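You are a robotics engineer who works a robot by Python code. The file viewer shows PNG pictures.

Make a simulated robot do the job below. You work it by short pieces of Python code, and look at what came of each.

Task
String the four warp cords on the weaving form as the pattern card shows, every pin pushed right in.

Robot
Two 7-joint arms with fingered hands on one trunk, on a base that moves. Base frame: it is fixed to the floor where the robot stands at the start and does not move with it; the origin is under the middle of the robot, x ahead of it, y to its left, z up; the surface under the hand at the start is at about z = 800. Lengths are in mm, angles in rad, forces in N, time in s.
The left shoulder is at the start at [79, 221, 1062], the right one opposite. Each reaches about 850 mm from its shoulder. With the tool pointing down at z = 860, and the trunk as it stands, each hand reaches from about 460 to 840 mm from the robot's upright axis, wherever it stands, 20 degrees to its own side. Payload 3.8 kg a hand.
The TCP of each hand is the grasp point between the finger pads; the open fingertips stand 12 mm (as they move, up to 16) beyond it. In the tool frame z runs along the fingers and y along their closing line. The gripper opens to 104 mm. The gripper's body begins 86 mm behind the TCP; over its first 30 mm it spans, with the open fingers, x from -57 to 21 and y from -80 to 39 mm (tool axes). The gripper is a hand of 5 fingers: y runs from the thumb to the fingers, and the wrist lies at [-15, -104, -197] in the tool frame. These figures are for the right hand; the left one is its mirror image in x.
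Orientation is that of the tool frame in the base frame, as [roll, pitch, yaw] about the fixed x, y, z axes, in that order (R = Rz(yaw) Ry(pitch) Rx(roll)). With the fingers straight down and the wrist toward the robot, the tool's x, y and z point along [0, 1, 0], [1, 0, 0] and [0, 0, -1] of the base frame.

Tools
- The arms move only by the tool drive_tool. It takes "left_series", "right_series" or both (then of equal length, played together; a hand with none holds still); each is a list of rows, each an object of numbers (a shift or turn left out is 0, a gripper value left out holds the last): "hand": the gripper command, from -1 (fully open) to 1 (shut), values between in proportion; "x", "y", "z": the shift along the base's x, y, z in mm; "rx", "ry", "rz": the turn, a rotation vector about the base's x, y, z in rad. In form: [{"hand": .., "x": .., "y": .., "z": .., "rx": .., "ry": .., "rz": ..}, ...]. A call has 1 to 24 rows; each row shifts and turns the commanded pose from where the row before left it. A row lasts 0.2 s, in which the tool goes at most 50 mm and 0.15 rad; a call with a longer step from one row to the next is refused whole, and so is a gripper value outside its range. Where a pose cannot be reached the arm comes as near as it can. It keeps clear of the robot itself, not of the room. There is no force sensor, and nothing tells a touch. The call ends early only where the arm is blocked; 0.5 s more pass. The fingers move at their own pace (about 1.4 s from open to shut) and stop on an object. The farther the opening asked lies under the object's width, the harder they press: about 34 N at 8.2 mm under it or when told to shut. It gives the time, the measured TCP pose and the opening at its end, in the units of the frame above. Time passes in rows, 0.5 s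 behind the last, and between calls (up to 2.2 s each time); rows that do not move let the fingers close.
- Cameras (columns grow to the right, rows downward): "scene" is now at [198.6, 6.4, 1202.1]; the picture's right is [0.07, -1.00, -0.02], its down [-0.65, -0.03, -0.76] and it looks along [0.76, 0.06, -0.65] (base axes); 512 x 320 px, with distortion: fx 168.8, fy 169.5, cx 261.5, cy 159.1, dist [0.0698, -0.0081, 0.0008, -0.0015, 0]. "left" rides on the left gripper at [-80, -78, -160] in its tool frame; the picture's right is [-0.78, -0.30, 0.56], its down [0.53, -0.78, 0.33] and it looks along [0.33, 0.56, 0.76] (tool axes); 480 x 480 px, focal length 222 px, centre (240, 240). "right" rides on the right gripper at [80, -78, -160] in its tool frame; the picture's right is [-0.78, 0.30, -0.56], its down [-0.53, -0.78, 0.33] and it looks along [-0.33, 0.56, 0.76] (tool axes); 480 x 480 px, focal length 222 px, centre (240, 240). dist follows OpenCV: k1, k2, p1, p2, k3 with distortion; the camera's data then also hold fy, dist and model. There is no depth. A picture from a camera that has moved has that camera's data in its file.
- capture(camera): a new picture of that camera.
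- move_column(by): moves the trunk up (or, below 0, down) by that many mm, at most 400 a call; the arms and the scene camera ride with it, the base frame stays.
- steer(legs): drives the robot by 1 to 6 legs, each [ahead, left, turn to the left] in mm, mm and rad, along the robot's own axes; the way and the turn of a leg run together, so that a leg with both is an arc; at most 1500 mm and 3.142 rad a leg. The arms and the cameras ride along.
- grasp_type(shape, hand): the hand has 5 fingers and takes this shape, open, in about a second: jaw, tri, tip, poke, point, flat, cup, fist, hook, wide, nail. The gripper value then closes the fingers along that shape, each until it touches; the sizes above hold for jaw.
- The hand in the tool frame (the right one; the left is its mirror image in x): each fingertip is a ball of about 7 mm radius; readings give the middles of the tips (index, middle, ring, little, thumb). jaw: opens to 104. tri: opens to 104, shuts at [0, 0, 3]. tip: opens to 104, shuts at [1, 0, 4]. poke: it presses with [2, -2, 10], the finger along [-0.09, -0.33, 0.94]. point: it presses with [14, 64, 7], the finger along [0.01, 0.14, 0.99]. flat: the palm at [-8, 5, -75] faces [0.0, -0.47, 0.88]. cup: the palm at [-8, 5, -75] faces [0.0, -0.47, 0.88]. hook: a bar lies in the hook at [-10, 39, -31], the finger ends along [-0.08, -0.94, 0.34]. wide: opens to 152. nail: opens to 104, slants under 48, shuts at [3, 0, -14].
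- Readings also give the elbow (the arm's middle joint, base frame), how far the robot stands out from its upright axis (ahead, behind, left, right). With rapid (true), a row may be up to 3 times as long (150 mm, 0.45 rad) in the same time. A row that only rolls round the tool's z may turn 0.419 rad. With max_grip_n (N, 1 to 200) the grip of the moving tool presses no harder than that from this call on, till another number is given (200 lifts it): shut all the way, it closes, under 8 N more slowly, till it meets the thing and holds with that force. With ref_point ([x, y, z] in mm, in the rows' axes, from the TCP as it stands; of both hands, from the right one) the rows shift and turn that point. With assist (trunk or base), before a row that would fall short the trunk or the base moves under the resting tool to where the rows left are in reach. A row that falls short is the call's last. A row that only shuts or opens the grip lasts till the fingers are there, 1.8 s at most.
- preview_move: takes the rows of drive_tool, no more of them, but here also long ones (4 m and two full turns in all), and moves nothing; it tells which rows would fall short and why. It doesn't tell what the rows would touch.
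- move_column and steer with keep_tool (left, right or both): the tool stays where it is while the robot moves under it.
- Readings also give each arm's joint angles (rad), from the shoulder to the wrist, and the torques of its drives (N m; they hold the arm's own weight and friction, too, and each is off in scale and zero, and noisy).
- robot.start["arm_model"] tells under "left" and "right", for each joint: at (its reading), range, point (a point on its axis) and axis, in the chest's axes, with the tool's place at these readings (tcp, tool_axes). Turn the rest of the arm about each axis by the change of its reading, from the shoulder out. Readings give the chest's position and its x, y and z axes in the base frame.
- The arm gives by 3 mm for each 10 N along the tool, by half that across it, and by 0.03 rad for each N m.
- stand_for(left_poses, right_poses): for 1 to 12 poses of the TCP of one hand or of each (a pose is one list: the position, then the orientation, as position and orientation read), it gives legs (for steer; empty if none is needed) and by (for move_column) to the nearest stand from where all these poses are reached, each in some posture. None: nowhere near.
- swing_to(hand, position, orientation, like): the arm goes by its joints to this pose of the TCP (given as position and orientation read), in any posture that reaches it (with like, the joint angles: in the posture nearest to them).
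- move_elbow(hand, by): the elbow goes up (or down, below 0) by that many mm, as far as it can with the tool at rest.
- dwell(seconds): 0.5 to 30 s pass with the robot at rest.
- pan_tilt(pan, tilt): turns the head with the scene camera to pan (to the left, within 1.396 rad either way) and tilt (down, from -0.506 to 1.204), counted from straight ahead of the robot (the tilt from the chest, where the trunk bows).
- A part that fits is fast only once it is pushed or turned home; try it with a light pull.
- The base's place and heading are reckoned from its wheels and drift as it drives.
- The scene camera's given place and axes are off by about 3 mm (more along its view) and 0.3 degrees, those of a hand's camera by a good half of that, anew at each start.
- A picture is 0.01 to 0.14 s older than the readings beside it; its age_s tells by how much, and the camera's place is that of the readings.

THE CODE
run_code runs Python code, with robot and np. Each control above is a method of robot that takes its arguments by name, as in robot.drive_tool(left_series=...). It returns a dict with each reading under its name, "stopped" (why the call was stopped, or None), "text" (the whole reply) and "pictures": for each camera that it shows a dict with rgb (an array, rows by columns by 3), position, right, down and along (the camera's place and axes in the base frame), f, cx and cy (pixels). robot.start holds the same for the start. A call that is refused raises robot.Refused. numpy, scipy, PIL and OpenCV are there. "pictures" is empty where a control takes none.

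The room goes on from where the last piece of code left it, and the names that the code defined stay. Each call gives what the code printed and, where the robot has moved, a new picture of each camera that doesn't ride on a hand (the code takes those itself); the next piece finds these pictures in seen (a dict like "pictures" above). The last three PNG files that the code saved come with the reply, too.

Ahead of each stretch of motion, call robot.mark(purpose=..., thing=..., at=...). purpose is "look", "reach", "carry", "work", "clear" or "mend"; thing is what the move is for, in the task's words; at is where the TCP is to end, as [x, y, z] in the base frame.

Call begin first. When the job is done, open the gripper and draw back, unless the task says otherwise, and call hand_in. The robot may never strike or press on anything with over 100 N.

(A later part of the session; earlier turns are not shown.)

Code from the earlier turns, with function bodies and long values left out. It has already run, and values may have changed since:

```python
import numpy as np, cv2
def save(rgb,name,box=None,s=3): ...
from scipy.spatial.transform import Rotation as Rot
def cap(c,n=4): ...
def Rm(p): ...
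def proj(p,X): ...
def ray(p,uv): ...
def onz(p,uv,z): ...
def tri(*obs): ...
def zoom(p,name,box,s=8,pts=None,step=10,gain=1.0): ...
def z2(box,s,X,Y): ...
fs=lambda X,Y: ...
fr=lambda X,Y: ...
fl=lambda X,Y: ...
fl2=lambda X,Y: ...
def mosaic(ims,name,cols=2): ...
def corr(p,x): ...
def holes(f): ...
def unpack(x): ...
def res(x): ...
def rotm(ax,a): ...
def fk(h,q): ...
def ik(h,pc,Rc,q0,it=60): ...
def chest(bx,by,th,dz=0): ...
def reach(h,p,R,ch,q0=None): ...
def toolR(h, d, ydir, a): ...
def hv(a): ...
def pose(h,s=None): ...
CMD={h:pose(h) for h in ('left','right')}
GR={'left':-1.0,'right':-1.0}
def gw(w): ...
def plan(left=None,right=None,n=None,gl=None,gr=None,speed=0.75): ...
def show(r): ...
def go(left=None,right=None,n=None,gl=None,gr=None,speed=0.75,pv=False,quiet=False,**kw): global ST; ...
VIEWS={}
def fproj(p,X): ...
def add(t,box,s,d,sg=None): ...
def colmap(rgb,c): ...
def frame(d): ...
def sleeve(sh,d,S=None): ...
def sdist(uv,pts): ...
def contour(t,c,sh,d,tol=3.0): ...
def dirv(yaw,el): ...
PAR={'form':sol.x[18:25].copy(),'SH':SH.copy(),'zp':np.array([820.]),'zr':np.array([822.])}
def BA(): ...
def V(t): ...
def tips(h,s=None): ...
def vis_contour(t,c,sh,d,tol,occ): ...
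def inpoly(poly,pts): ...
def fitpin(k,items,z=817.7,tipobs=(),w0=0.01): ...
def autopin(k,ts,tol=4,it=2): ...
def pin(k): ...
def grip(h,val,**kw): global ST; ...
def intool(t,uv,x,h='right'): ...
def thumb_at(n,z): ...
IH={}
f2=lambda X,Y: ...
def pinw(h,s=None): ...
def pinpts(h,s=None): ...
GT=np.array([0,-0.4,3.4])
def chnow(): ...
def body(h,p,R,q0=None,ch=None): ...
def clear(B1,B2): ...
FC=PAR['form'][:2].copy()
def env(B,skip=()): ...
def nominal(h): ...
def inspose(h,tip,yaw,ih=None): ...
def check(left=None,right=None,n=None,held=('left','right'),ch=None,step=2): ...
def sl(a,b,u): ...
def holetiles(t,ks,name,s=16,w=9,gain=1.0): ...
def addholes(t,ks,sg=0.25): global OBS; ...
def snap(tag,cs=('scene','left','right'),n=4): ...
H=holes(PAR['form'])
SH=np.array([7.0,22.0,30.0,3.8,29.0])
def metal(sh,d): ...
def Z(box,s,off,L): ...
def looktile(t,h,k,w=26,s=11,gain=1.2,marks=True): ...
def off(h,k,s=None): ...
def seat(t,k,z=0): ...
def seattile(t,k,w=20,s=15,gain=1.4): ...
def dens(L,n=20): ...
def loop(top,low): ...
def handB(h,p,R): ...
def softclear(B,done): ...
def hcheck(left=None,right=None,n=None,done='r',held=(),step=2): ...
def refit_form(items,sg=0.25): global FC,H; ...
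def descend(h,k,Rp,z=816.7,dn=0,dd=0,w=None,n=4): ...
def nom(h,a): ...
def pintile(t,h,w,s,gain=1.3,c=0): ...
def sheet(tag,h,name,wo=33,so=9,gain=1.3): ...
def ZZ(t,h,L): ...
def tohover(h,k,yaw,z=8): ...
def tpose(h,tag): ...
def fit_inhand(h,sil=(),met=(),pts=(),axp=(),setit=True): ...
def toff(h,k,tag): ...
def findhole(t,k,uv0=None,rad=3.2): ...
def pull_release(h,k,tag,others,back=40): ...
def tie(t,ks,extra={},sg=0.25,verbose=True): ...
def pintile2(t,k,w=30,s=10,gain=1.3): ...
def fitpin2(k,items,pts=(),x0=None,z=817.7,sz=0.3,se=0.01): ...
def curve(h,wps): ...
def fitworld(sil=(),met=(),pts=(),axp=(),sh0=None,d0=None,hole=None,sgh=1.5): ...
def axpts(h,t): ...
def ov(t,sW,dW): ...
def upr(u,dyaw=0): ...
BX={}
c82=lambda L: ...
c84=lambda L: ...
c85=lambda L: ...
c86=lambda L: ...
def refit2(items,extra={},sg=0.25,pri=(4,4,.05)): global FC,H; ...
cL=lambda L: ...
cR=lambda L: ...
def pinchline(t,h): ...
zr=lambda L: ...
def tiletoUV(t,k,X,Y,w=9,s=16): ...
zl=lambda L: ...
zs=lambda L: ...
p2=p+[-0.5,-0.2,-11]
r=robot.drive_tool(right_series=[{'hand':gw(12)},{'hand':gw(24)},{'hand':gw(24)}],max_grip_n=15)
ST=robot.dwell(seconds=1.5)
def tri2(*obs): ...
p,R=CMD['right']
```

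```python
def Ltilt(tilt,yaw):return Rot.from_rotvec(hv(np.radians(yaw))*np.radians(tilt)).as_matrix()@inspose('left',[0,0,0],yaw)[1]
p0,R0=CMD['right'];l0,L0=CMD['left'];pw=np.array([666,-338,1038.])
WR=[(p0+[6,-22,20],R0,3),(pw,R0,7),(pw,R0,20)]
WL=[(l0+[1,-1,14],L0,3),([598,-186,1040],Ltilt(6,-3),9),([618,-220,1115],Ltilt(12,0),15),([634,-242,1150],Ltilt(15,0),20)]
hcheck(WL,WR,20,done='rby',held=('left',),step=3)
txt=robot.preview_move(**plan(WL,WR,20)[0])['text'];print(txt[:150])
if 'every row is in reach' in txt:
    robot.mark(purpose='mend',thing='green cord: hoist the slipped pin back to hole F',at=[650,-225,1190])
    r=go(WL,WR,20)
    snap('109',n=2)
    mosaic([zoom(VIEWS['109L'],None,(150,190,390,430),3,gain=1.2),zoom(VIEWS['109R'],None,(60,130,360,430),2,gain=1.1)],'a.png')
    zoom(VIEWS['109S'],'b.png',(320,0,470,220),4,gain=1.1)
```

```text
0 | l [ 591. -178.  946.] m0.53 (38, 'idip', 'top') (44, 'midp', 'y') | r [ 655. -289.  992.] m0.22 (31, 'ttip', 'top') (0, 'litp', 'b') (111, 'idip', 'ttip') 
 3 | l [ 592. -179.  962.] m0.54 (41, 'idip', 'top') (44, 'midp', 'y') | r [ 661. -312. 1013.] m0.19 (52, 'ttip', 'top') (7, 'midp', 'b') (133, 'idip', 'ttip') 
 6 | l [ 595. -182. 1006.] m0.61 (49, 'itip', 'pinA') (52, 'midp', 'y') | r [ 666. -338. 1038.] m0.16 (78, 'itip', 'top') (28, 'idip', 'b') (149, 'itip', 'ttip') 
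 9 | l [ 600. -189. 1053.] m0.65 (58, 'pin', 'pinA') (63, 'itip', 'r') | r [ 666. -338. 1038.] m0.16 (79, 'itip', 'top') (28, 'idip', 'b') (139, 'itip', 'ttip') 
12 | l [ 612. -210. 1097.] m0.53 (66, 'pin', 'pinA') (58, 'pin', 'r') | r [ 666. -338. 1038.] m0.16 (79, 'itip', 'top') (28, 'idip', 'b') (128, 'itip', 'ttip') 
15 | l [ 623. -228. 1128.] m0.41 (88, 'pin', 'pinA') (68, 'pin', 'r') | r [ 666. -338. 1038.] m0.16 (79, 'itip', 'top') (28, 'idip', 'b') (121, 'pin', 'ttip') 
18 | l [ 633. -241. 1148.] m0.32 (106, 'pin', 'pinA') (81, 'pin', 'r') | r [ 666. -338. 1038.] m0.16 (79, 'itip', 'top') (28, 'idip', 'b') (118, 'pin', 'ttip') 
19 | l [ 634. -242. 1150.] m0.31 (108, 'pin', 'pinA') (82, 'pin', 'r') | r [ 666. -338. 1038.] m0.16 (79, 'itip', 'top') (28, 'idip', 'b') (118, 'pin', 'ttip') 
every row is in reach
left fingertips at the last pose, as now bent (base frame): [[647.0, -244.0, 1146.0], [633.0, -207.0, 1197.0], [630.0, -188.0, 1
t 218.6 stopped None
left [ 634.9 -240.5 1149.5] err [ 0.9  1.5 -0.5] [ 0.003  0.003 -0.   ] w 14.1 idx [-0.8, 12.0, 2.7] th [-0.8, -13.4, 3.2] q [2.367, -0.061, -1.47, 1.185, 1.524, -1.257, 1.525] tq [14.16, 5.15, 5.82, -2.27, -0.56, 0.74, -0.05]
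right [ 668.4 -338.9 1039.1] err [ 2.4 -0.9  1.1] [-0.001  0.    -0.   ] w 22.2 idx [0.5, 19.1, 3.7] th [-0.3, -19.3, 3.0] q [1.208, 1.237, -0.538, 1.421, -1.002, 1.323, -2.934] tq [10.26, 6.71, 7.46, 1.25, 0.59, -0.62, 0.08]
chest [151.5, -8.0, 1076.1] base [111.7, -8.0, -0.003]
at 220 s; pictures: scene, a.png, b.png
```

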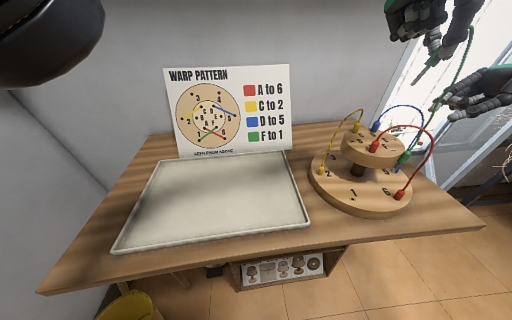

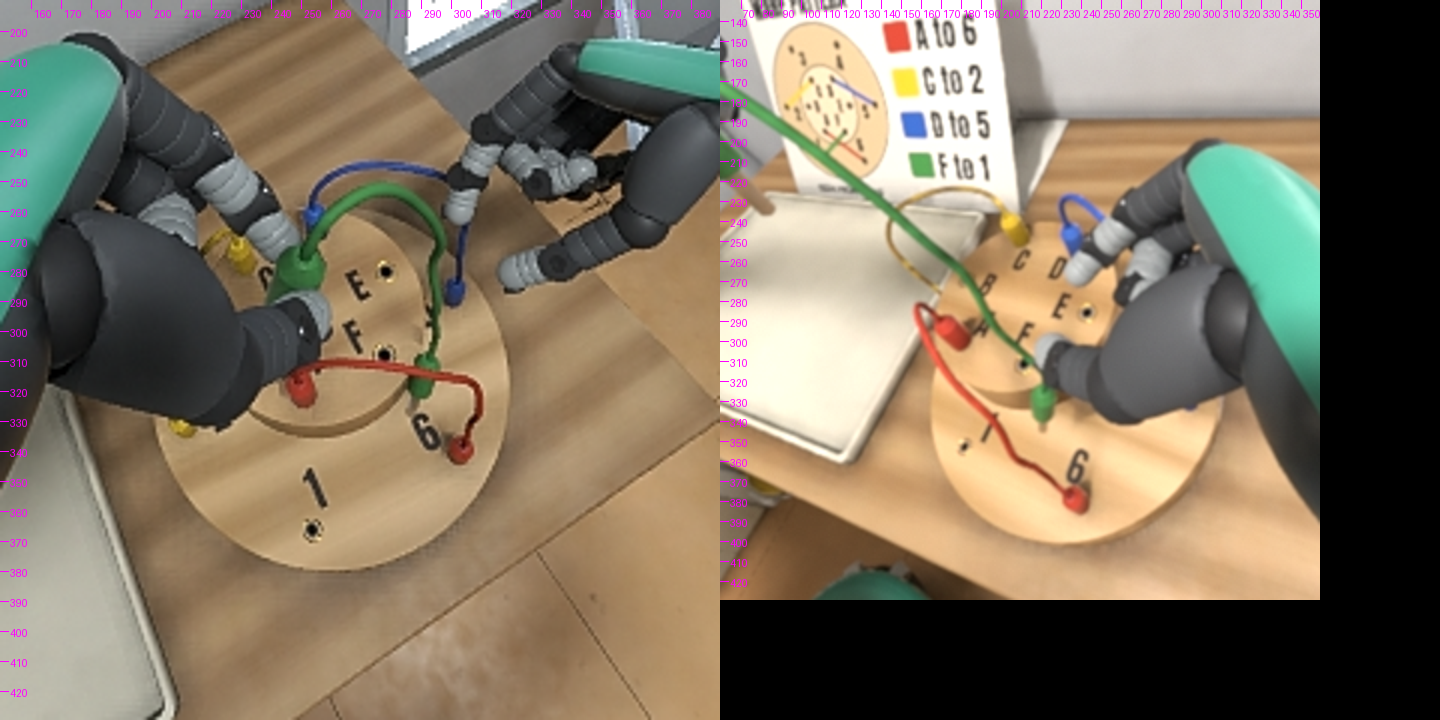

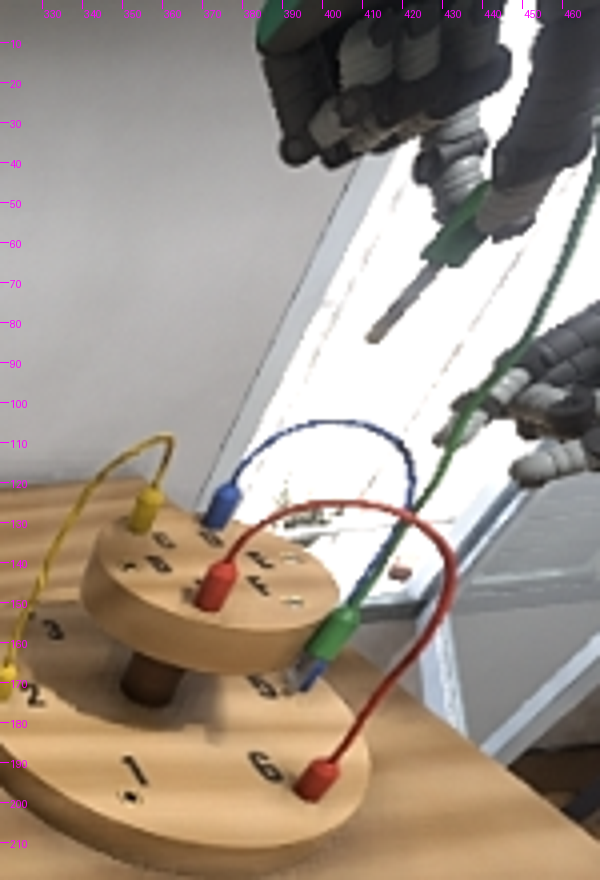

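```python
ST=robot.dwell(seconds=1.0)
snap('110',n=3);tie('110L',['E','F','1']);tie('110R',['E','F','1'])
ims=[]
c0=np.array([640,-300,935.])
for t,w,s in (('110L',22,13),('110R',22,13),('110S',16,18)):
    c=fproj(V(t),c0)[0];BX[t]=b=(int(c[0]-w),int(c[1]-w));ims.append(zoom(VIEWS[t],None,(b[0],b[1],b[0]+2*w,b[1]+2*w),s,gain=1.2))
mosaic(ims,'a.png',3);print([BX[t] for t in ('110L','110R','110S')],[i.size for i in ims])
```

```text
110L [ 0.104 -0.356 -0.24  -0.002  0.001 -0.001] {'E': [-0.1, -0.1], 'F': [0.1, 0.0], '1': [-0.0, 0.1]}
110R [-2.315  0.802 -0.257  0.002  0.    -0.002] {'E': [0.0, -0.2], 'F': [-0.6, 0.3], '1': [0.1, -0.1]}
[(268, 292), (200, 309), (384, 143)] [(572, 572), (572, 572), (576, 576)]
at 221 s; pictures: scene, a.png
```

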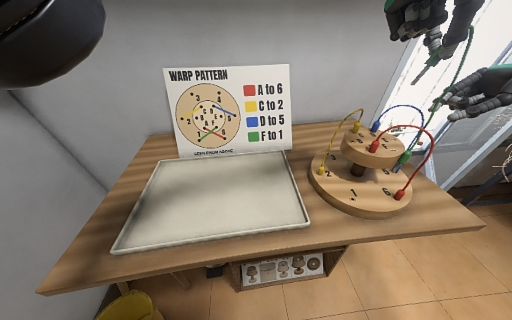

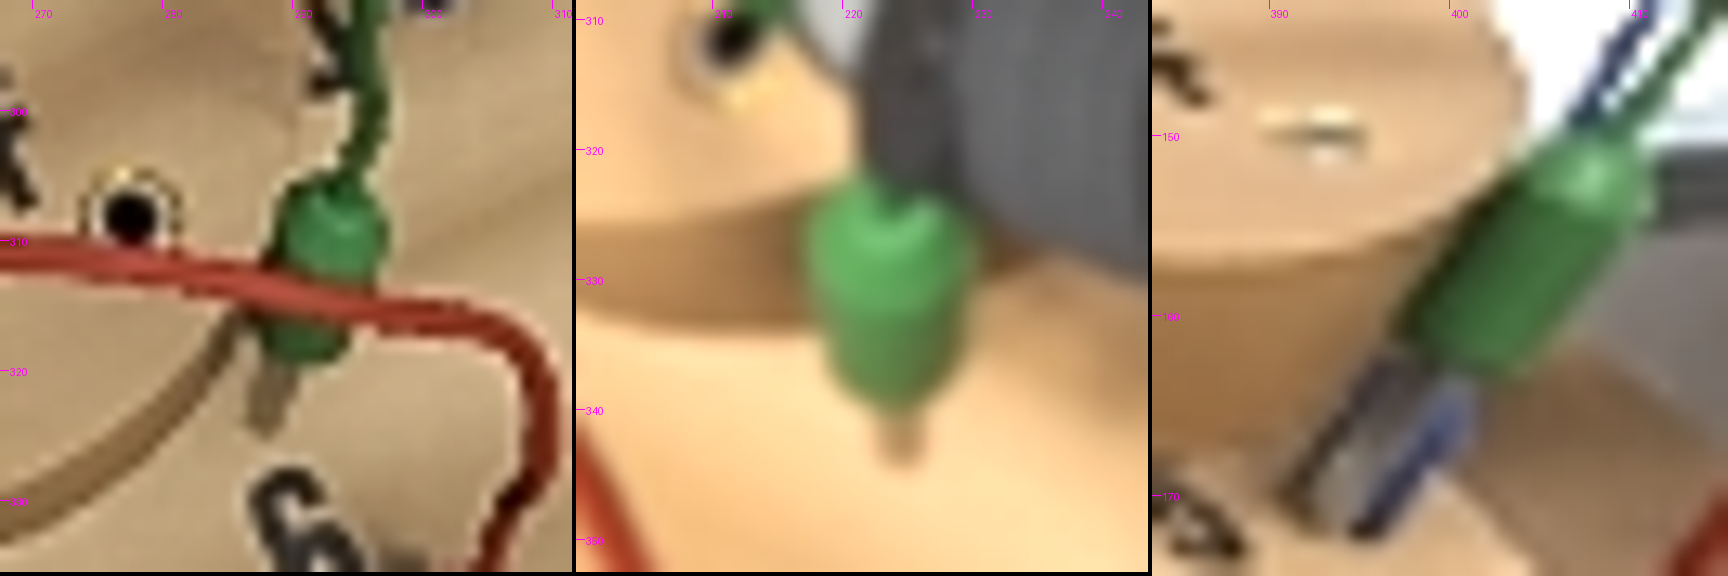

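```python
zl=lambda L:Z(BX['110L'],13,(0,0),L);zr=lambda L:Z(BX['110R'],13,(576,0),L);zs=lambda L:Z(BX['110S'],18,(1152,0),L)
a,b=fitworld(sil=[('110L',zl([(285,200),(330,172),(375,200),(387,240),(352,345),(305,367),(262,340)])),('110R',zr([(805,240),(830,195),(975,250),(962,330),(935,390),(890,410),(845,385),(820,320)])),('110S',zs([(1520,175),(1400,315),(1440,365),(1520,372),(1650,200),(1640,150)]))],
 pts=[('110L',SH[4],np.array(zl([(260,432)])[0]),.6),('110R',SH[4],np.array(zr([(902,462)])[0]),.6)],sh0=[640,-300,930],d0=np.array([0,0,-1.]))
tipw=a+b*SH[4];print('tip',tipw,'to F',H['F']-tipw,'r',np.linalg.norm(a[:2]-FC))
print(pose('left')[0],pinw('left'))
```

```text
sh [ 639.1 -300.8  928.1] d [-0.2    0.214 -0.956] tilt 17.0 az -47.0 tip-hole  
 [ 0.3 -0.2 -0.6 -0.5 -0.2 -0.1 -0.   1.  -0.4  1.1 -0.5 -0.7 -0.3 -0.9 -0.  -1.2 -0.3 -0.1  0.   1.2  0.4  1.  -0.5 -0.5 -1. ]
tip [ 633.186 -294.397  899.638] to F [19.939 12.772 51.732] r 73.12927928866384
[ 635.4 -240.8 1149.8] (array([ 634.978, -238.728, 1133.281]), array([-0.001,  0.261, -0.965]))
at 221 s; pictures: none, as the robot has not moved
```

```python
l0,L0=CMD['left']
WL=[(l0+[0,0,50],L0,7),(l0+[4,4,60],L0,10),(l0+[14,14,60],L0,15)]
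txt=robot.preview_move(**plan(WL,None,15)[0])['text'];print(txt[:100])
if 'every row is in reach' in txt:
    r=go(WL,None,15);ST=robot.dwell(seconds=1.5)
    snap('111',n=3)
    ims=[];c0=H['F']+[0,0,25]
    for t,w,s in (('111L',30,9),('111R',30,9),('111S',22,13)):
        c=fproj(V(t),c0)[0];BX[t]=b=(int(c[0]-w),int(c[1]-w));ims.append(zoom(VIEWS[t],None,(b[0],b[1],b[0]+2*w,b[1]+2*w),s,gain=1.2))
    mosaic(ims,'a.png',3);print([BX[t] for t in ('111L','111R','111S')],[i.size for i in ims])
```

```text
every row is in reach
left fingertips at the last pose, as now bent (base frame): [[661.0, -230.0, 1
t 224.2 stopped None
left [ 649.6 -227.7 1208.4] err [ 1.6  0.3 -1.6] [ 0.003  0.001 -0.001] w 14.2 idx [-0.8, 12.0, 2.7] th [0.1, -12.2, 1.8] q [2.47, -0.115, -1.475, 0.951, 1.665, -1.295, 1.349] tq [14.07, 5.51, 4.91, -2.82, -0.34, 0.76, -0.13]
right [ 668.7 -338.9 1038.7] err [ 2.7 -0.9  0.7] [-0.001  0.002 -0.001] w 22.2 idx [0.5, 19.1, 3.7] th [-0.3, -19.3, 3.0] q [1.21, 1.237, -0.538, 1.421, -1.002, 1.323, -2.932] tq [10.94, 6.77, 7.5, 1.25, 0.56, -0.52, 0.08]
chest [151.9, -8.1, 1075.6] base [111.7, -8.0, -0.003]
[(257, 290), (172, 272), (376, 119)] [(540, 540), (540, 540), (572, 572)]
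at 226 s; pictures: scene, a.png
```

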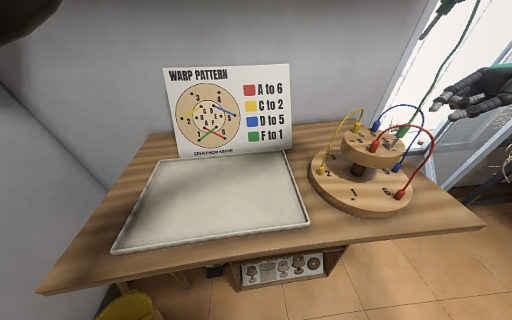

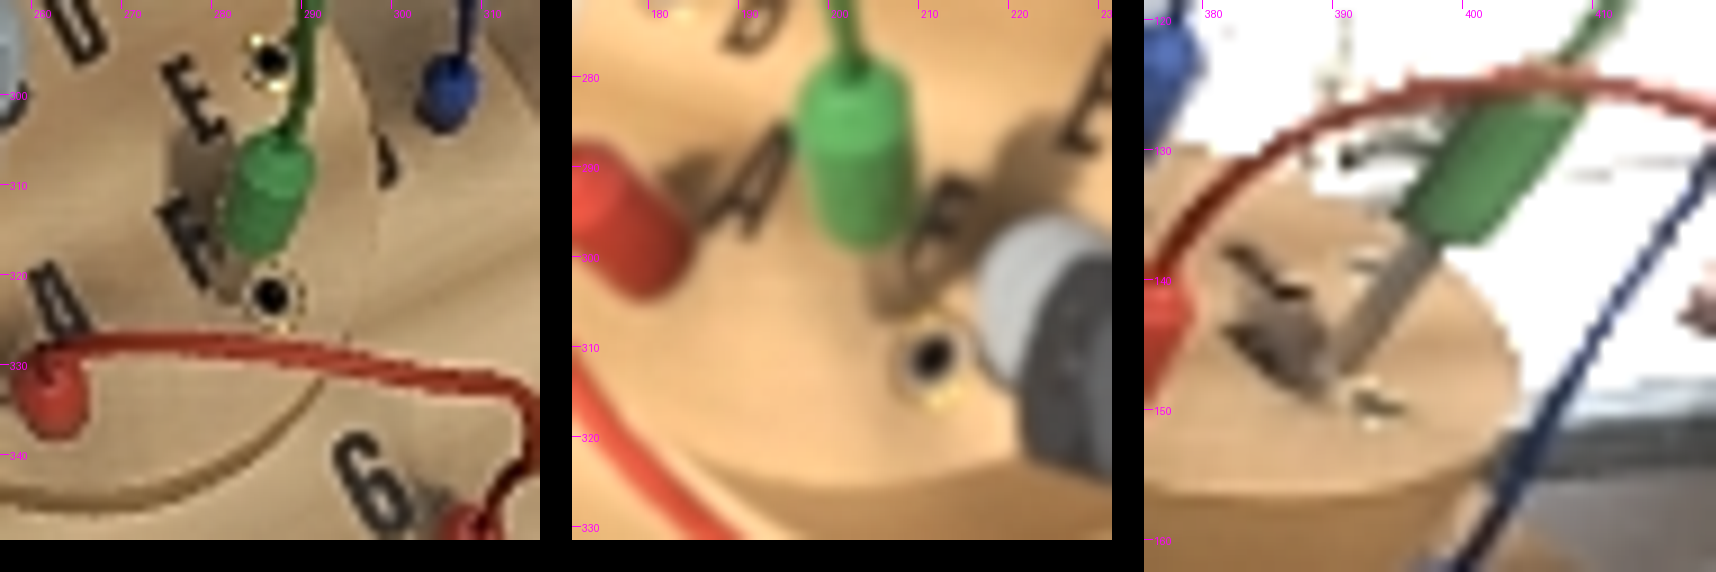

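```python
snap('112',n=3);tie('112L',['E','F','1']);tie('112R',['E','F','1'])
ims=[]
for t,w,s in (('112L',16,18),('112R',18,16),('112S',16,18)):
    c=fproj(V(t),H['F']+[4,4,30])[0];BX[t]=b=(int(c[0]-w),int(c[1]-w));ims.append(zoom(VIEWS[t],None,(b[0],b[1],b[0]+2*w,b[1]+2*w),s,gain=1.3))
mosaic(ims,'a.png',3);print([BX[t] for t in ('112L','112R','112S')],[i.size for i in ims])
print(np.abs(VIEWS['112R']['rgb'].astype(float)-VIEWS['111R']['rgb'])[275:305,192:212].mean())
```

```text
112L [ 0.004 -0.177 -0.099 -0.005  0.002  0.   ] {'E': [-0.1, 0.1], 'F': [0.1, 0.0], '1': [0.0, -0.0]}
112R [-1.676  0.001  0.479  0.    -0.001 -0.002] {'E': [-0.1, -0.0], 'F': [-0.0, 0.0], '1': [0.1, 0.0]}
[(268, 301), (183, 278), (380, 122)] [(576, 576), (576, 576), (576, 576)]
2.306111111111111
at 226 s; pictures: a.png
```

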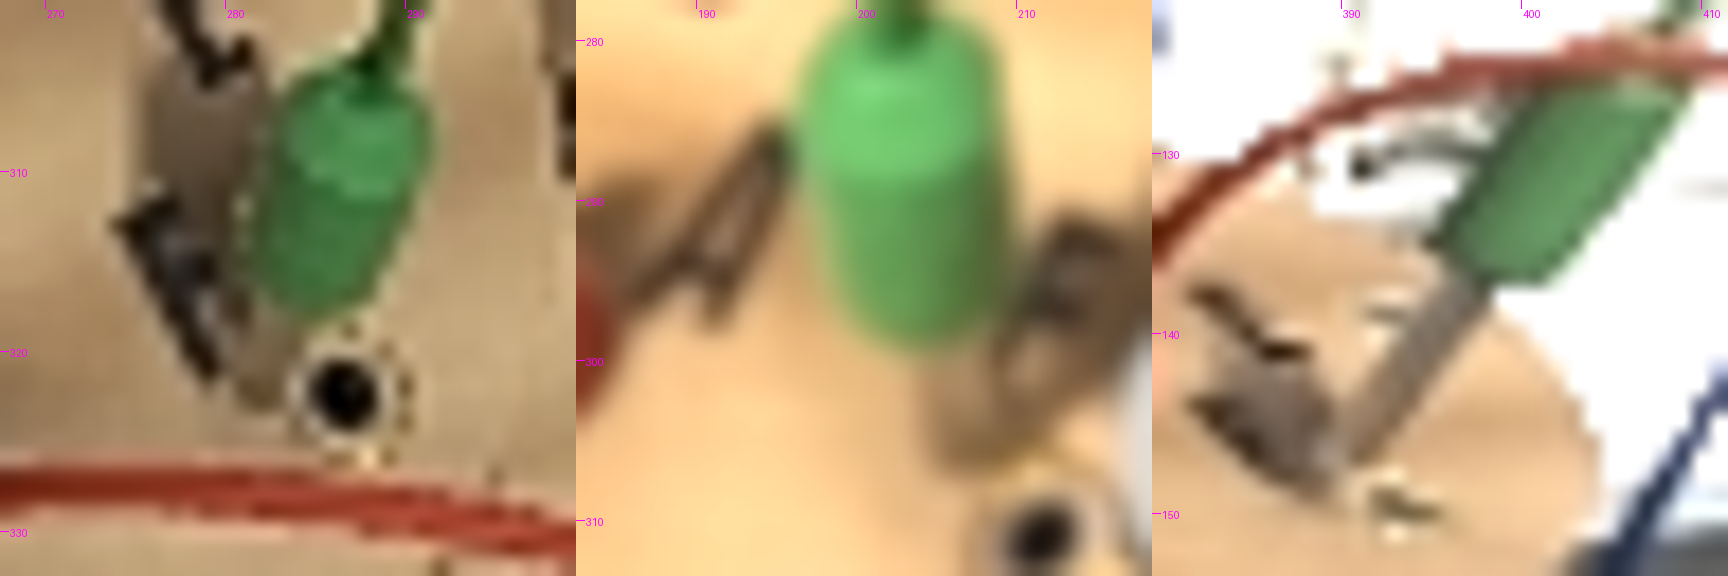

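```python
zl=lambda L:Z(BX['112L'],18,(0,0),L);zr=lambda L:Z(BX['112R'],16,(576,0),L);zs=lambda L:Z(BX['112S'],18,(1152,0),L)
tie('112S',[],extra={'F':np.array(zs([(1400,505)])[0])})
a,b=fitworld(sil=[('112L',zl([(285,95),(335,65),(415,85),(433,140),(405,225),(372,295),(315,322),(265,295),(248,235),(265,160)])),('112R',zr([(835,25),(800,100),(815,210),(838,300),(880,345),(930,355),(990,325),(1015,250),(1003,130),(985,40)])),('112S',zs([(1525,100),(1435,240),(1480,280),(1545,285),(1620,190),(1690,95)]))],
 pts=[('112L',SH[4],np.array(zl([(250,405)])[0]),1.),('112S',SH[4],np.array(zs([(1352,465)])[0]),.7),('112R',-31,np.array(zr([(900,42)])[0]),.7)],axp=[('112S',zs([(1450,315)])[0],.5),('112S',zs([(1385,410)])[0],.5)],sh0=H['F']+[5,5,35],d0=np.array([0,0,-1.]))
tipw=a+b*SH[4];print('tip-F',tipw-H['F']);sG,dG=a,b
mosaic([zoom(VIEWS[t],None,(BX[t][0],BX[t][1],BX[t][0]+2*w,BX[t][1]+2*w),s,gain=1.3,pts=ov(t,a,b)) for t,w,s in (('112L',16,18),('112R',18,16),('112S',16,18))],'a.png',3)
```

```text
112S [-0.231  0.595  0.199 -0.001 -0.001  0.001] {'F': [-0.0, 0.1]}
sh [ 660.3 -280.   983. ] d [-0.187  0.241 -0.952] tilt 17.8 az -52.0 tip-hole  
 [ 0.7 -0.2 -0.3 -0.1 -0.2 -0.5  0.   0.  -0.2  0.4 -0.2 -0.1  0.  -0.6 -0.4  0.  -0.2 -0.5 -0.6 -0.1 -0.2 -1.   0.3 -0.6 -0.3  0.3  0.6 -0.1 -1.8  0.9 -0.5
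 -1.   0.2  0.6]
tip-F [1.629 8.813 3.264]
at 226 s; pictures: a.png
```

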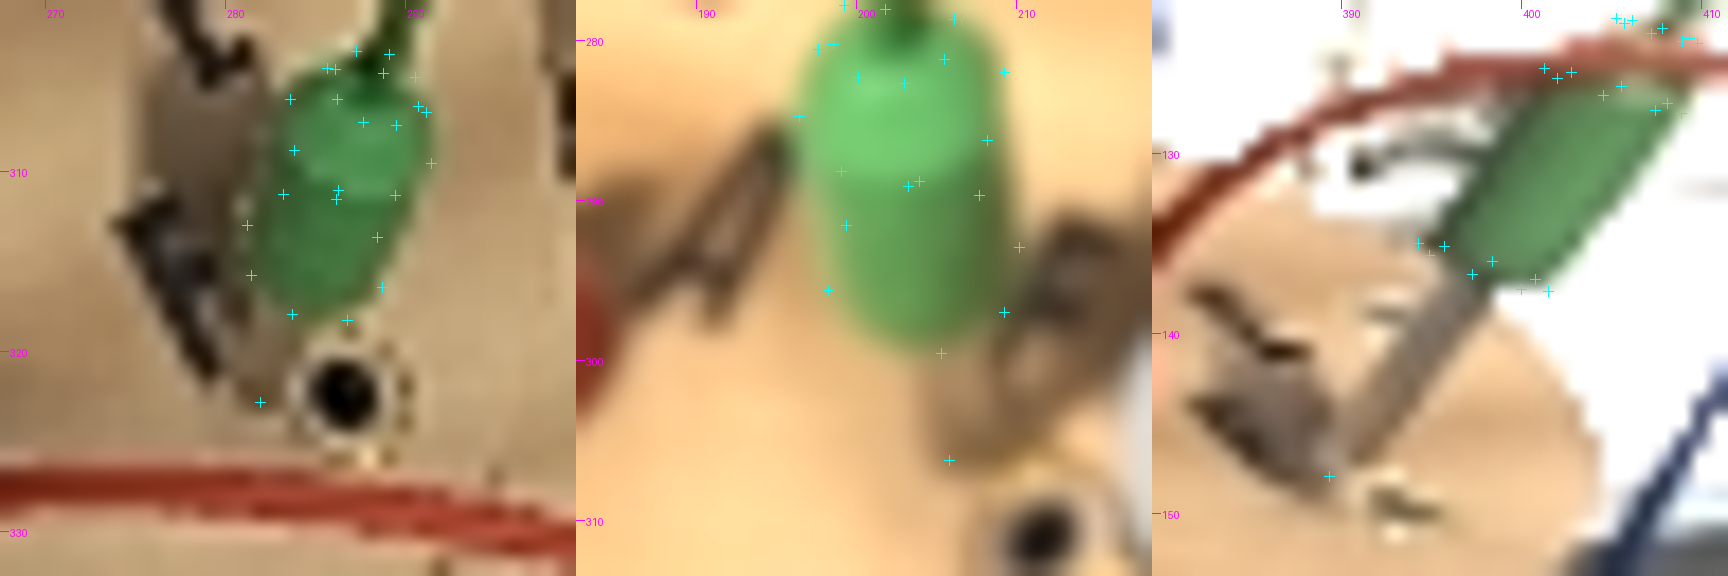

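```python
l0,L0=CMD['left']
r=go([(l0+[-1.6,-8.6,0.5],L0)],None,5,quiet=True);ST=robot.dwell(seconds=1.0);show(ST)
snap('113',n=3);tie('113L',['E','1']);tie('113R',['E','1']);PAR['v113S']=PAR['v112S'].copy()
ims=[]
for t,w,s in (('113L',16,18),('113R',18,16),('113S',16,18)):
    c=fproj(V(t),H['F']+[4,-3,25])[0];BX[t]=b=(int(c[0]-w),int(c[1]-w));ims.append(zoom(VIEWS[t],None,(b[0],b[1],b[0]+2*w,b[1]+2*w),s,gain=1.3,pts=fproj(V(t),[H['F']])))
mosaic(ims,'a.png',3)
```

```text
t 228.2 stopped None
left [ 648.4 -237.  1209.4] err [ 2.  -0.4 -1.1] [ 0.003  0.001 -0.001] w 14.2 idx [-0.8, 12.0, 2.7] th [-1.2, -12.3, 1.3] q [2.473, -0.147, -1.47, 0.92, 1.663, -1.299, 1.347] tq [13.54, 6.44, 4.55, -2.52, -0.41, 0.83, -0.09]
right [ 668.4 -338.9 1039. ] err [ 2.4 -0.9  1. ] [-0.001  0.002 -0.001] w 22.2 idx [0.5, 19.1, 3.7] th [-0.3, -19.3, 3.0] q [1.21, 1.237, -0.538, 1.421, -1.002, 1.325, -2.932] tq [10.39, 6.46, 7.47, 1.21, 0.57, -0.6, 0.03]
chest [151.7, -8.1, 1075.6] base [111.7, -8.0, -0.003]
113L [-0.007 -0.496  0.057 -0.004 -0.002 -0.001] {'E': [-0.1, -0.0], '1': [0.1, 0.0]}
113R [-1.667 -0.027  0.534 -0.    -0.001 -0.002] {'E': [-0.2, 0.0], '1': [0.1, 0.0]}
at 228 s; pictures: scene, a.png
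```

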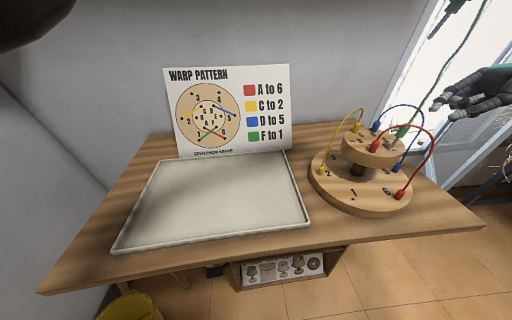

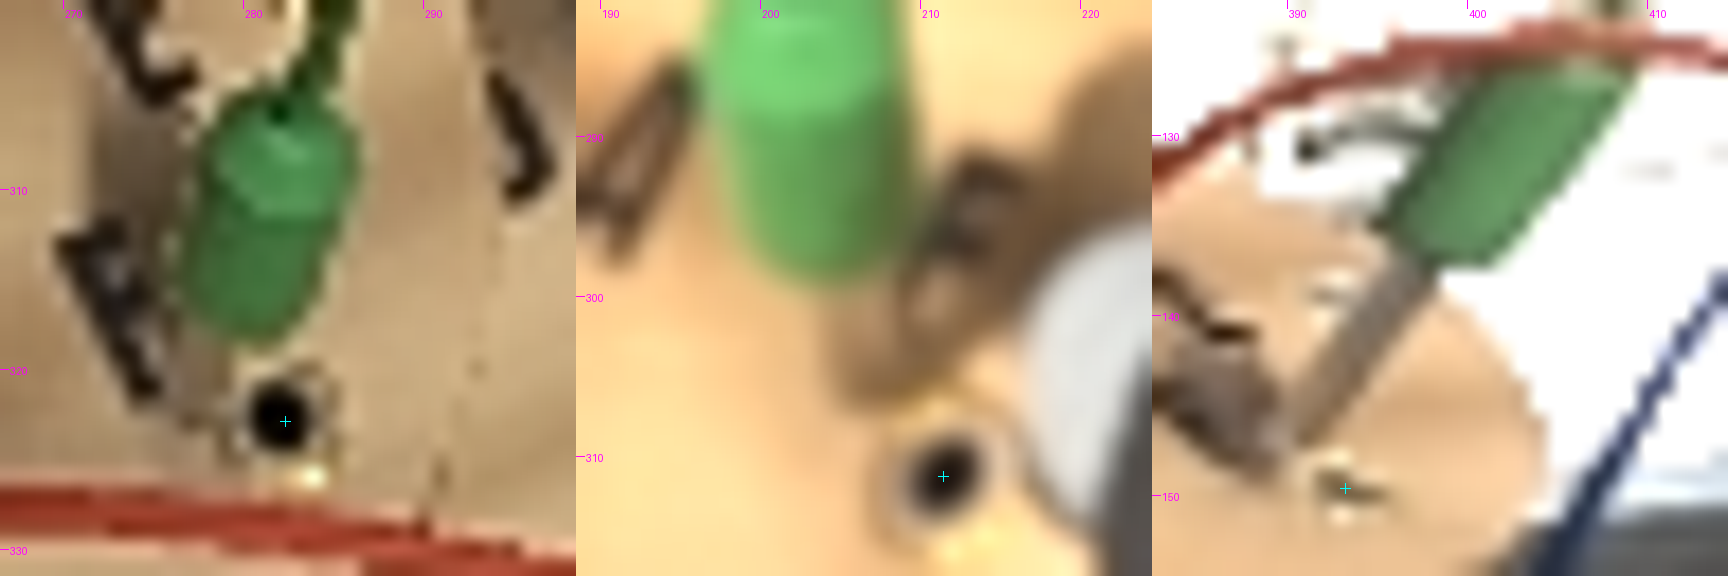

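```python
zl=lambda L:Z(BX['113L'],18,(0,0),L);zr=lambda L:Z(BX['113R'],16,(576,0),L);zs=lambda L:Z(BX['113S'],18,(1152,0),L)
tie('113L',['E','F','1']);tie('113R',['E','F','1'])
a,b=fitworld(sil=[('113L',zl([(215,115),(262,88),(340,108),(358,160),(332,245),(300,318),(245,345),(195,320),(178,258),(195,180)])),('113R',zr([(703,35),(718,145),(742,235),(785,282),(835,292),(893,262),(918,190),(907,70)])),('113S',zs([(1470,82),(1380,222),(1425,262),(1492,267),(1567,172),(1637,77)]))],
 pts=[('113L',SH[4],np.array(zl([(185,422)])[0]),1.),('113S',SH[4],np.array(zs([(1295,445)])[0]),.7)],axp=[('113S',zs([(1397,297)])[0],.5),('113S',zs([(1332,392)])[0],.5)],sh0=sG,d0=dG)
print('tip-F',a+b*SH[4]-H['F']);sG=(a+sG)/2;dG=(b+dG)/2;dG/=np.linalg.norm(dG)
gG=sG-dG*15
for a_ in (42,48,55):
  for yaw in (8,14):
    R=toolR('right',dG,hv(np.radians(yaw)),np.radians(a_));p=gG-R@GT;s='%d %d'%(a_,yaw)
    ih=(GT+np.array([-np.cos(np.radians(a_)),0,np.sin(np.radians(a_))])*15,np.array([-np.cos(np.radians(a_)),0,np.sin(np.radians(a_))]))
    for pp_,RR_ in ((p,R),inspose('right',H['F']+[0,0,3],yaw,ih),inspose('right',H['F']-[0,0,SH[4]],yaw,ih)):
        B=handB('right',pp_,RR_);s+=' | m%.2f %s %s'%(body('right',pp_,RR_)[2],softclear(B,'r')[1],softclear(B,'b')[1])
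    print(s,Rot.from_matrix(R@CMD['right'][1].T).as_rotvec().round(2))
```

```text
113L [ 0.192 -0.351 -0.079 -0.004 -0.002 -0.   ] {'E': [-0.3, -0.1], 'F': [0.2, 0.1], '1': [-0.0, 0.0]}
113R [-1.742 -0.031  0.524 -0.    -0.001 -0.002] {'E': [-0.1, 0.0], 'F': [-0.0, -0.0], '1': [0.1, 0.0]}
sh [ 660.4 -280.1  983.4] d [-0.191  0.221 -0.956] tilt 17.0 az -49.0 tip-hole  
 [ 0.5 -0.4 -0.1 -0.1 -0.4 -0.8  0.2  0.4  0.2  0.5 -0.6 -0.1 -0.6 -0.   0.5  0.1 -0.6 -0.4 -0.4 -0.9  0.7 -0.3 -0.1  0.6  1.1  0.1 -0.9  1.   0.1  0.2]
tip-F [1.567 8.077 3.614]
42 8 | m0.37 (11, 'thumb', 'r') (-2, 'litp', 'b') | m0.32 (-3, 'thumb', 'r') (8, 'litp', 'b') | m0.27 (0, 'thumb2', 'r') (6, 'litp', 'b') [ 0.17  0.2  -0.04]
42 14 | m0.27 (14, 'thumb', 'r') (0, 'iprox', 'b') | m0.21 (0, 'thumb', 'r') (1, 'litp', 'b') | m0.17 (4, 'thumb2', 'r') (3, 'litp', 'b') [0.18 0.18 0.06]
48 8 | m0.35 (11, 'thumb', 'r') (-4, 'litp', 'b') | m0.32 (-4, 'thumb', 'r') (9, 'litp', 'b') | m0.28 (-3, 'thumb2', 'r') (7, 'litp', 'b') [ 0.07  0.18 -0.04]
48 14 | m0.25 (14, 'thumb', 'r') (-4, 'litp', 'b') | m0.21 (-1, 'thumb', 'r') (3, 'litp', 'b') | m0.17 (1, 'thumb2', 'r') (3, 'litp', 'b') [0.08 0.16 0.06]
55 8 | m0.33 (10, 'thumb', 'r') (-5, 'litp', 'b') | m0.33 (-5, 'thumb', 'r') (13, 'litp', 'b') | m0.29 (-7, 'thumb2', 'r') (7, 'litp', 'b') [-0.05  0.15 -0.03]
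55 14 | m0.23 (13, 'thumb', 'r') (-7, 'litp', 'b') | m0.21 (-2, 'thumb', 'r') (6, 'litp', 'b') | m0.17 (-3, 'thumb2', 'r') (4, 'litp', 'b') [-0.04  0.13  0.07]
at 228 s; pictures: none, as the robot has not moved
```

```python
for a_ in (44,50):
  for yaw in (-4,0,4):
    R=toolR('right',dG,hv(np.radians(yaw)),np.radians(a_));p=gG-R@GT;s='%d %d'%(a_,yaw)
    for u in (30,15,0):
        pp_=p-R[:,2]*u+[0,0,u*0.4];B=handB('right',pp_,R)
        B=[(q_+(R[:,1]*(-7 if nm[0]=='t' else 7) if nm in('itip','ttip','idip','thumb') else 0),r_,nm) for q_,r_,nm in B]
        s+=' | m%.2f %s %s'%(body('right',pp_,R)[2],softclear(B,'r')[1],softclear(B,'b')[1])
    print(s,p.round())
```

```text
44 -4 | m0.56 (21, 'ttip', 'r') (11, 'idip', 'b') | m0.57 (13, 'ttip', 'r') (3, 'ipip', 'b') | m0.59 (0, 'thumb', 'r') (9, 'litp', 'b') [ 664. -286.  999.]
44 0 | m0.48 (23, 'ttip', 'r') (10, 'idip', 'b') | m0.50 (14, 'ttip', 'r') (0, 'ringp', 'b') | m0.51 (2, 'thumb', 'r') (5, 'litp', 'b') [ 664. -286.  999.]
44 4 | m0.41 (24, 'ttip', 'r') (7, 'midp', 'b') | m0.42 (15, 'ttip', 'r') (-4, 'ringp', 'b') | m0.44 (4, 'thumb', 'r') (0, 'litp', 'b') [ 664. -286.  999.]
50 -4 | m0.54 (21, 'ttip', 'r') (13, 'idip', 'b') | m0.56 (13, 'ttip', 'r') (5, 'ipip', 'b') | m0.57 (0, 'thumb', 'r') (7, 'ringp', 'b') [ 664. -286.  999.]
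50 0 | m0.47 (23, 'ttip', 'r') (11, 'idip', 'b') | m0.48 (14, 'ttip', 'r') (1, 'midp', 'b') | m0.50 (2, 'thumb', 'r') (4, 'litp', 'b') [ 664. -286.  999.]
50 4 | m0.39 (24, 'ttip', 'r') (10, 'idip', 'b') | m0.41 (15, 'ttip', 'r') (-2, 'ringp', 'b') | m0.42 (4, 'thumb', 'r') (-1, 'litp', 'b') [ 664. -286.  999.]
at 228 s; pictures: none, as the robot has not moved
```

```python
R=toolR('right',dG,hv(np.radians(-2)),np.radians(47));p=gG-R@GT-[1.2,-0.9,0.5]
p0,R0=CMD['right']
WR=[(p-R[:,2]*28+[-1,0,3],sl(R0,R,.9)),(p,R)]
hcheck(None,WR,7,done='rby',step=1)
robot.mark(purpose='mend',thing='green pin hanging by hole F: pinch it anew',at=list(p))
r=go(None,WR,7)
snap('114',n=4);tie('114L',['E','1']);tie('114R',['B','1']);PAR['v114S']=PAR['v112S'].copy()
P_,R_=tpose('right','114');print(R_.T@(gG-P_))
FL=[P_+R_@np.array([0.2,y,3.4]) for y in np.linspace(-18,18,7)]
c=fproj(V('114L'),gG)[0];BX['114L']=b=(int(c[0]-20),int(c[1]-20));c=fproj(V('114S'),gG)[0];BX['114S']=b2=(int(c[0]-18),int(c[1]-14))
mosaic([zoom(VIEWS['114L'],None,(b[0],b[1],b[0]+40,b[1]+40),14,gain=1.3,pts=fproj(V('114L'),FL)),zoom(VIEWS['114R'],None,(207,255,257,305),11,gain=1.3,pts=pinchline('114R','right')),zoom(VIEWS['114S'],None,(b2[0],b2[1],b2[0]+36,b2[1]+36),16,gain=1.1,pts=fproj(V('114S'),FL))],'a.png',3)
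```

```text
0 | l [ 646. -237. 1210.] m0.23 (204, 'ttip', 'pinA') (174, 'ttip', 'r') | r [ 666. -337. 1038.] m0.19 (78, 'itip', 'top') (27, 'idip', 'b') (165, 'ttip', 'cam') 
 1 | l [ 646. -237. 1210.] m0.23 (204, 'ttip', 'pinA') (174, 'ttip', 'r') | r [ 666. -334. 1035.] m0.25 (75, 'itip', 'top') (24, 'idip', 'b') (161, 'ttip', 'cam') 
 2 | l [ 646. -237. 1210.] m0.23 (204, 'ttip', 'pinA') (174, 'ttip', 'r') | r [ 666. -327. 1030.] m0.33 (69, 'itip', 'top') (20, 'idip', 'b') (154, 'ttip', 'cam') 
 3 | l [ 646. -237. 1210.] m0.23 (204, 'ttip', 'pinA') (174, 'ttip', 'r') | r [ 665. -319. 1024.] m0.40 (62, 'itip', 'top') (15, 'ipip', 'b') (145, 'ttip', 'cam') 
 4 | l [ 646. -237. 1210.] m0.23 (204, 'ttip', 'pinA') (174, 'ttip', 'r') | r [ 665. -309. 1017.] m0.48 (55, 'itip', 'top') (6, 'ipip', 'b') (136, 'ttip', 'cam') 
 5 | l [ 646. -237. 1210.] m0.23 (204, 'ttip', 'pinA') (174, 'ttip', 'r') | r [ 664. -295. 1006.] m0.52 (43, 'itip', 'top') (4, 'midp', 'b') (124, 'ttip', 'cam') 
 6 | l [ 646. -237. 1210.] m0.23 (204, 'ttip', 'pinA') (174, 'ttip', 'r') | r [ 663. -285.  999.] m0.55 (36, 'ringp', 'top') (5, 'thumb', 'r') (117, 'ttip', 'cam') 
t 230.0 stopped None
left [ 648.4 -237.  1209.4] err [ 2.  -0.4 -1.1] [ 0.003  0.001 -0.001] w 14.2 idx [-0.8, 12.0, 2.7] th [0.0, -12.2, 1.9] q [2.473, -0.147, -1.47, 0.92, 1.663, -1.299, 1.347] tq [13.82, 6.45, 4.53, -2.39, -0.41, 0.85, -0.09]
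right [ 663.5 -286.5  999.4] err [ 0.7 -1.   0.6] [-0.003  0.     0.001] w 22.2 idx [0.5, 19.1, 3.7] th [-0.3, -19.3, 3.0] q [1.084, 1.344, -0.597, 1.688, -1.052, 1.075, -2.545] tq [9.14, 7.89, 7.94, 0.48, 0.41, -0.78, 0.03]
chest [151.7, -8.1, 1075.6] base [111.7, -8.0, -0.003]
114L [ 0.152 -0.818 -0.307 -0.004  0.001  0.003] {'E': [0.2, -0.1], '1': [-0.1, 0.1]}
114R [-1.032  1.003 -0.062  0.    -0.003 -0.001] {'B': [-0.1, 0.1], '1': [0.0, -0.0]}
[-0.567  1.328  2.438]
at 230 s; pictures: scene, a.png
```

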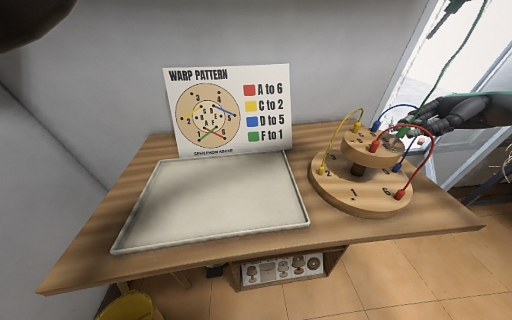

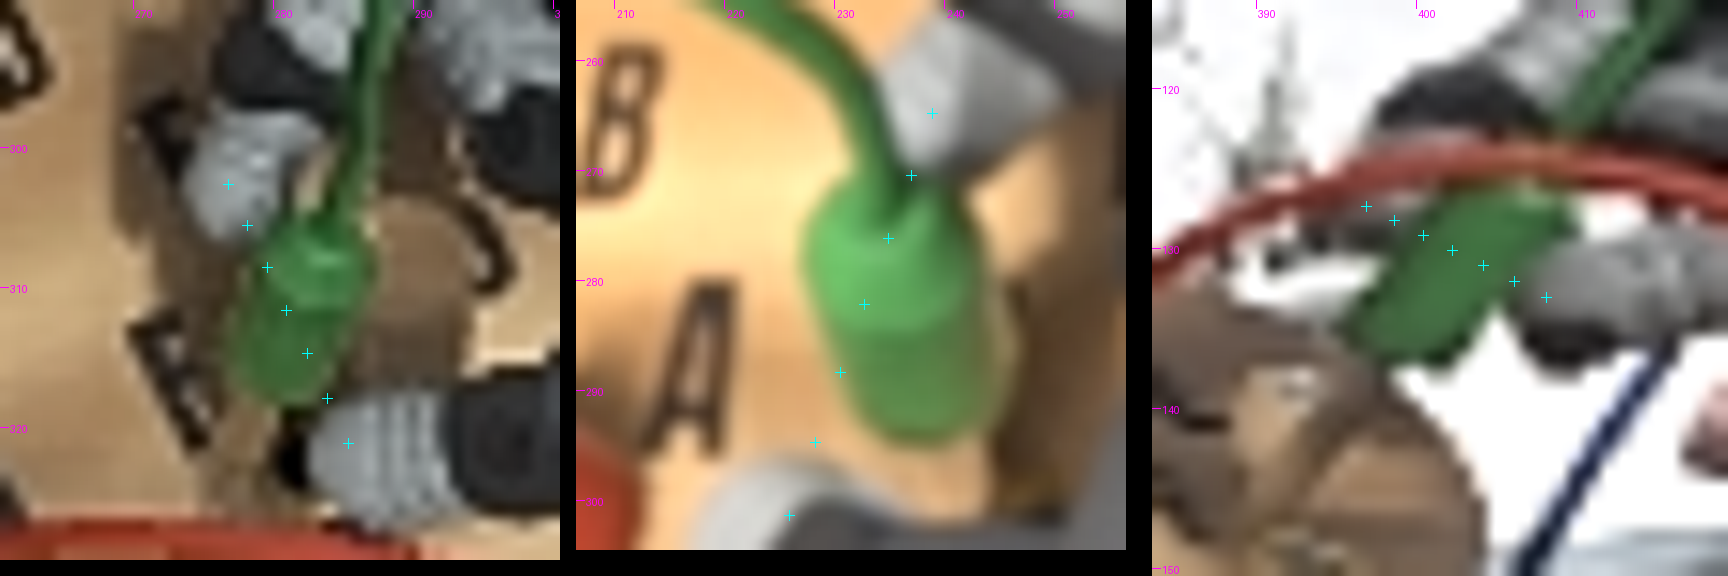

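```python
zl=lambda L:Z(BX['114L'],14,(0,0),L);zr=lambda L:Z((207,255),11,(576,0),L);zs=lambda L:Z(BX['114S'],16,(1152,0),L)
sR=zr([(850,178),(815,215),(803,262),(822,335),(850,410),(885,440),(935,445),(985,420),(1015,350),(1005,285),(980,205)])
a,b=fitworld(sil=[('114L',zl([(300,212),(360,228),(375,268),(352,335),(325,390),(280,405),(240,385),(226,335),(250,270)])),('114R',sR),('114S',zs([(1425,205),(1342,325),(1385,362),(1440,365),(1490,300),(1578,205)]))],
 pts=[('114R',-31,np.array(zr([(885,215)])[0]),.8)],sh0=sG,d0=dG)
def rel(a,b,tag,h='right'):
    P_,R_=tpose(h,tag);shT=R_.T@(a-P_);dT=R_.T@b;mid=np.array(VIEWS[tag+h[0].upper()]['state'][h+'_fingertips'])[[0,4]].mean(0);s_=(mid-shT)@dT;o=shT+dT*s_-mid
    nT=np.cross([0,1,0],dT);nT/=np.linalg.norm(nT);nT*=-np.sign(nT[2]);print('grip at %.1f y %.1f n(in) %.1f'%(-s_,o[1],o@nT),'dT',dT.round(3),'a',np.degrees(np.arcsin(dT[2])).round(1));return shT,dT,nT,o,-s_
shT,dT,nT,o,ga=rel(a,b,'114');print('tip-F',a+b*SH[4]-H['F'],'moved',a-sG)
# reference: the well-centred yellow re-grip and the pinch that slipped, in the same camera
P_,R_=tpose('right','114')
print(fproj(V('114R'),[P_+R_@(GT+v) for v in (np.zeros(3),np.array([0,3.,0]),nT*3,dT*3)]))
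```

```text
sh [ 661.2 -281.1  982.4] d [-0.133  0.268 -0.954] tilt 17.4 az -64.0 tip-hole  
 [-0.3 -0.5  0.1  0.3  0.4  0.3  0.2 -0.2  0.1 -0.2  0.6  0.4  0.8  0.7  0.1 -0.3 -0.3  1.3  1.8  1.4  0.3 -0.9  0.1 -0.7 -1.1  0.3 -0.3 -0.4]
grip at 15.2 y 1.6 n(in) 2.8 dT [-0.652  0.055  0.756] a 49.1
tip-F [4.113 8.523 2.603] moved [ 0.857 -1.018 -0.841]
[[232.887 282.721]
 [233.962 279.705]
 [236.144 283.544]
 [233.314 284.066]]
at 230 s; pictures: none, as the robot has not moved
```

```python
p,R=CMD['right'];sft=R_@(nT*2.0+np.array([0,1.9,0]));print(sft)
r=go(right=[(p+sft,R)],n=2)
snap('115',n=4);tie('115L',['E','1']);tie('115R',['B','1'])
P_,R_=tpose('right','115');FL=[P_+R_@np.array([0.2,y,3.4]) for y in np.linspace(-18,18,7)]
REFL=np.array([[232.7+0.36*y,282.5-1.0*y] for y in np.linspace(-18,18,7)])
b=BX['114L'];mosaic([zoom(VIEWS['115L'],None,(b[0],b[1],b[0]+40,b[1]+40),17,gain=1.3,pts=fproj(V('115L'),FL)),zoom(VIEWS['115R'],None,(207,257,257,307),14,gain=1.3,pts=REFL)],'a.png')
```

```text
[ 1.788 -1.901 -0.894]
t 230.8 stopped None
left [ 648.4 -237.  1209.4] err [ 2.  -0.4 -1.1] [ 0.003  0.001 -0.001] w 14.2 idx [-0.8, 12.0, 2.7] th [0.0, -12.2, 1.9] q [2.473, -0.147, -1.47, 0.92, 1.663, -1.299, 1.347] tq [13.59, 6.55, 4.56, -2.54, -0.41, 0.86, -0.1]
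right [ 666.2 -289.3  998.7] err [ 1.7 -1.9  0.8] [-0.002 -0.002  0.001] w 22.2 idx [0.5, 19.1, 3.7] th [-0.3, -19.3, 3.0] q [1.089, 1.332, -0.599, 1.669, -1.059, 1.084, -2.552] tq [9.56, 7.54, 8.13, 0.81, 0.38, -0.71, 0.09]
chest [151.6, -8.1, 1075.6] base [111.7, -8.0, -0.003]
115L [-0.509  0.792  0.671 -0.003 -0.003 -0.002] {'E': [-0.6, 1.7], '1': [0.3, -0.2]}
115R [-0.384  0.237 -0.003  0.001 -0.001 -0.001] {'B': [-0.1, 0.0], '1': [0.0, -0.0]}
at 231 s; pictures: scene, a.png
```

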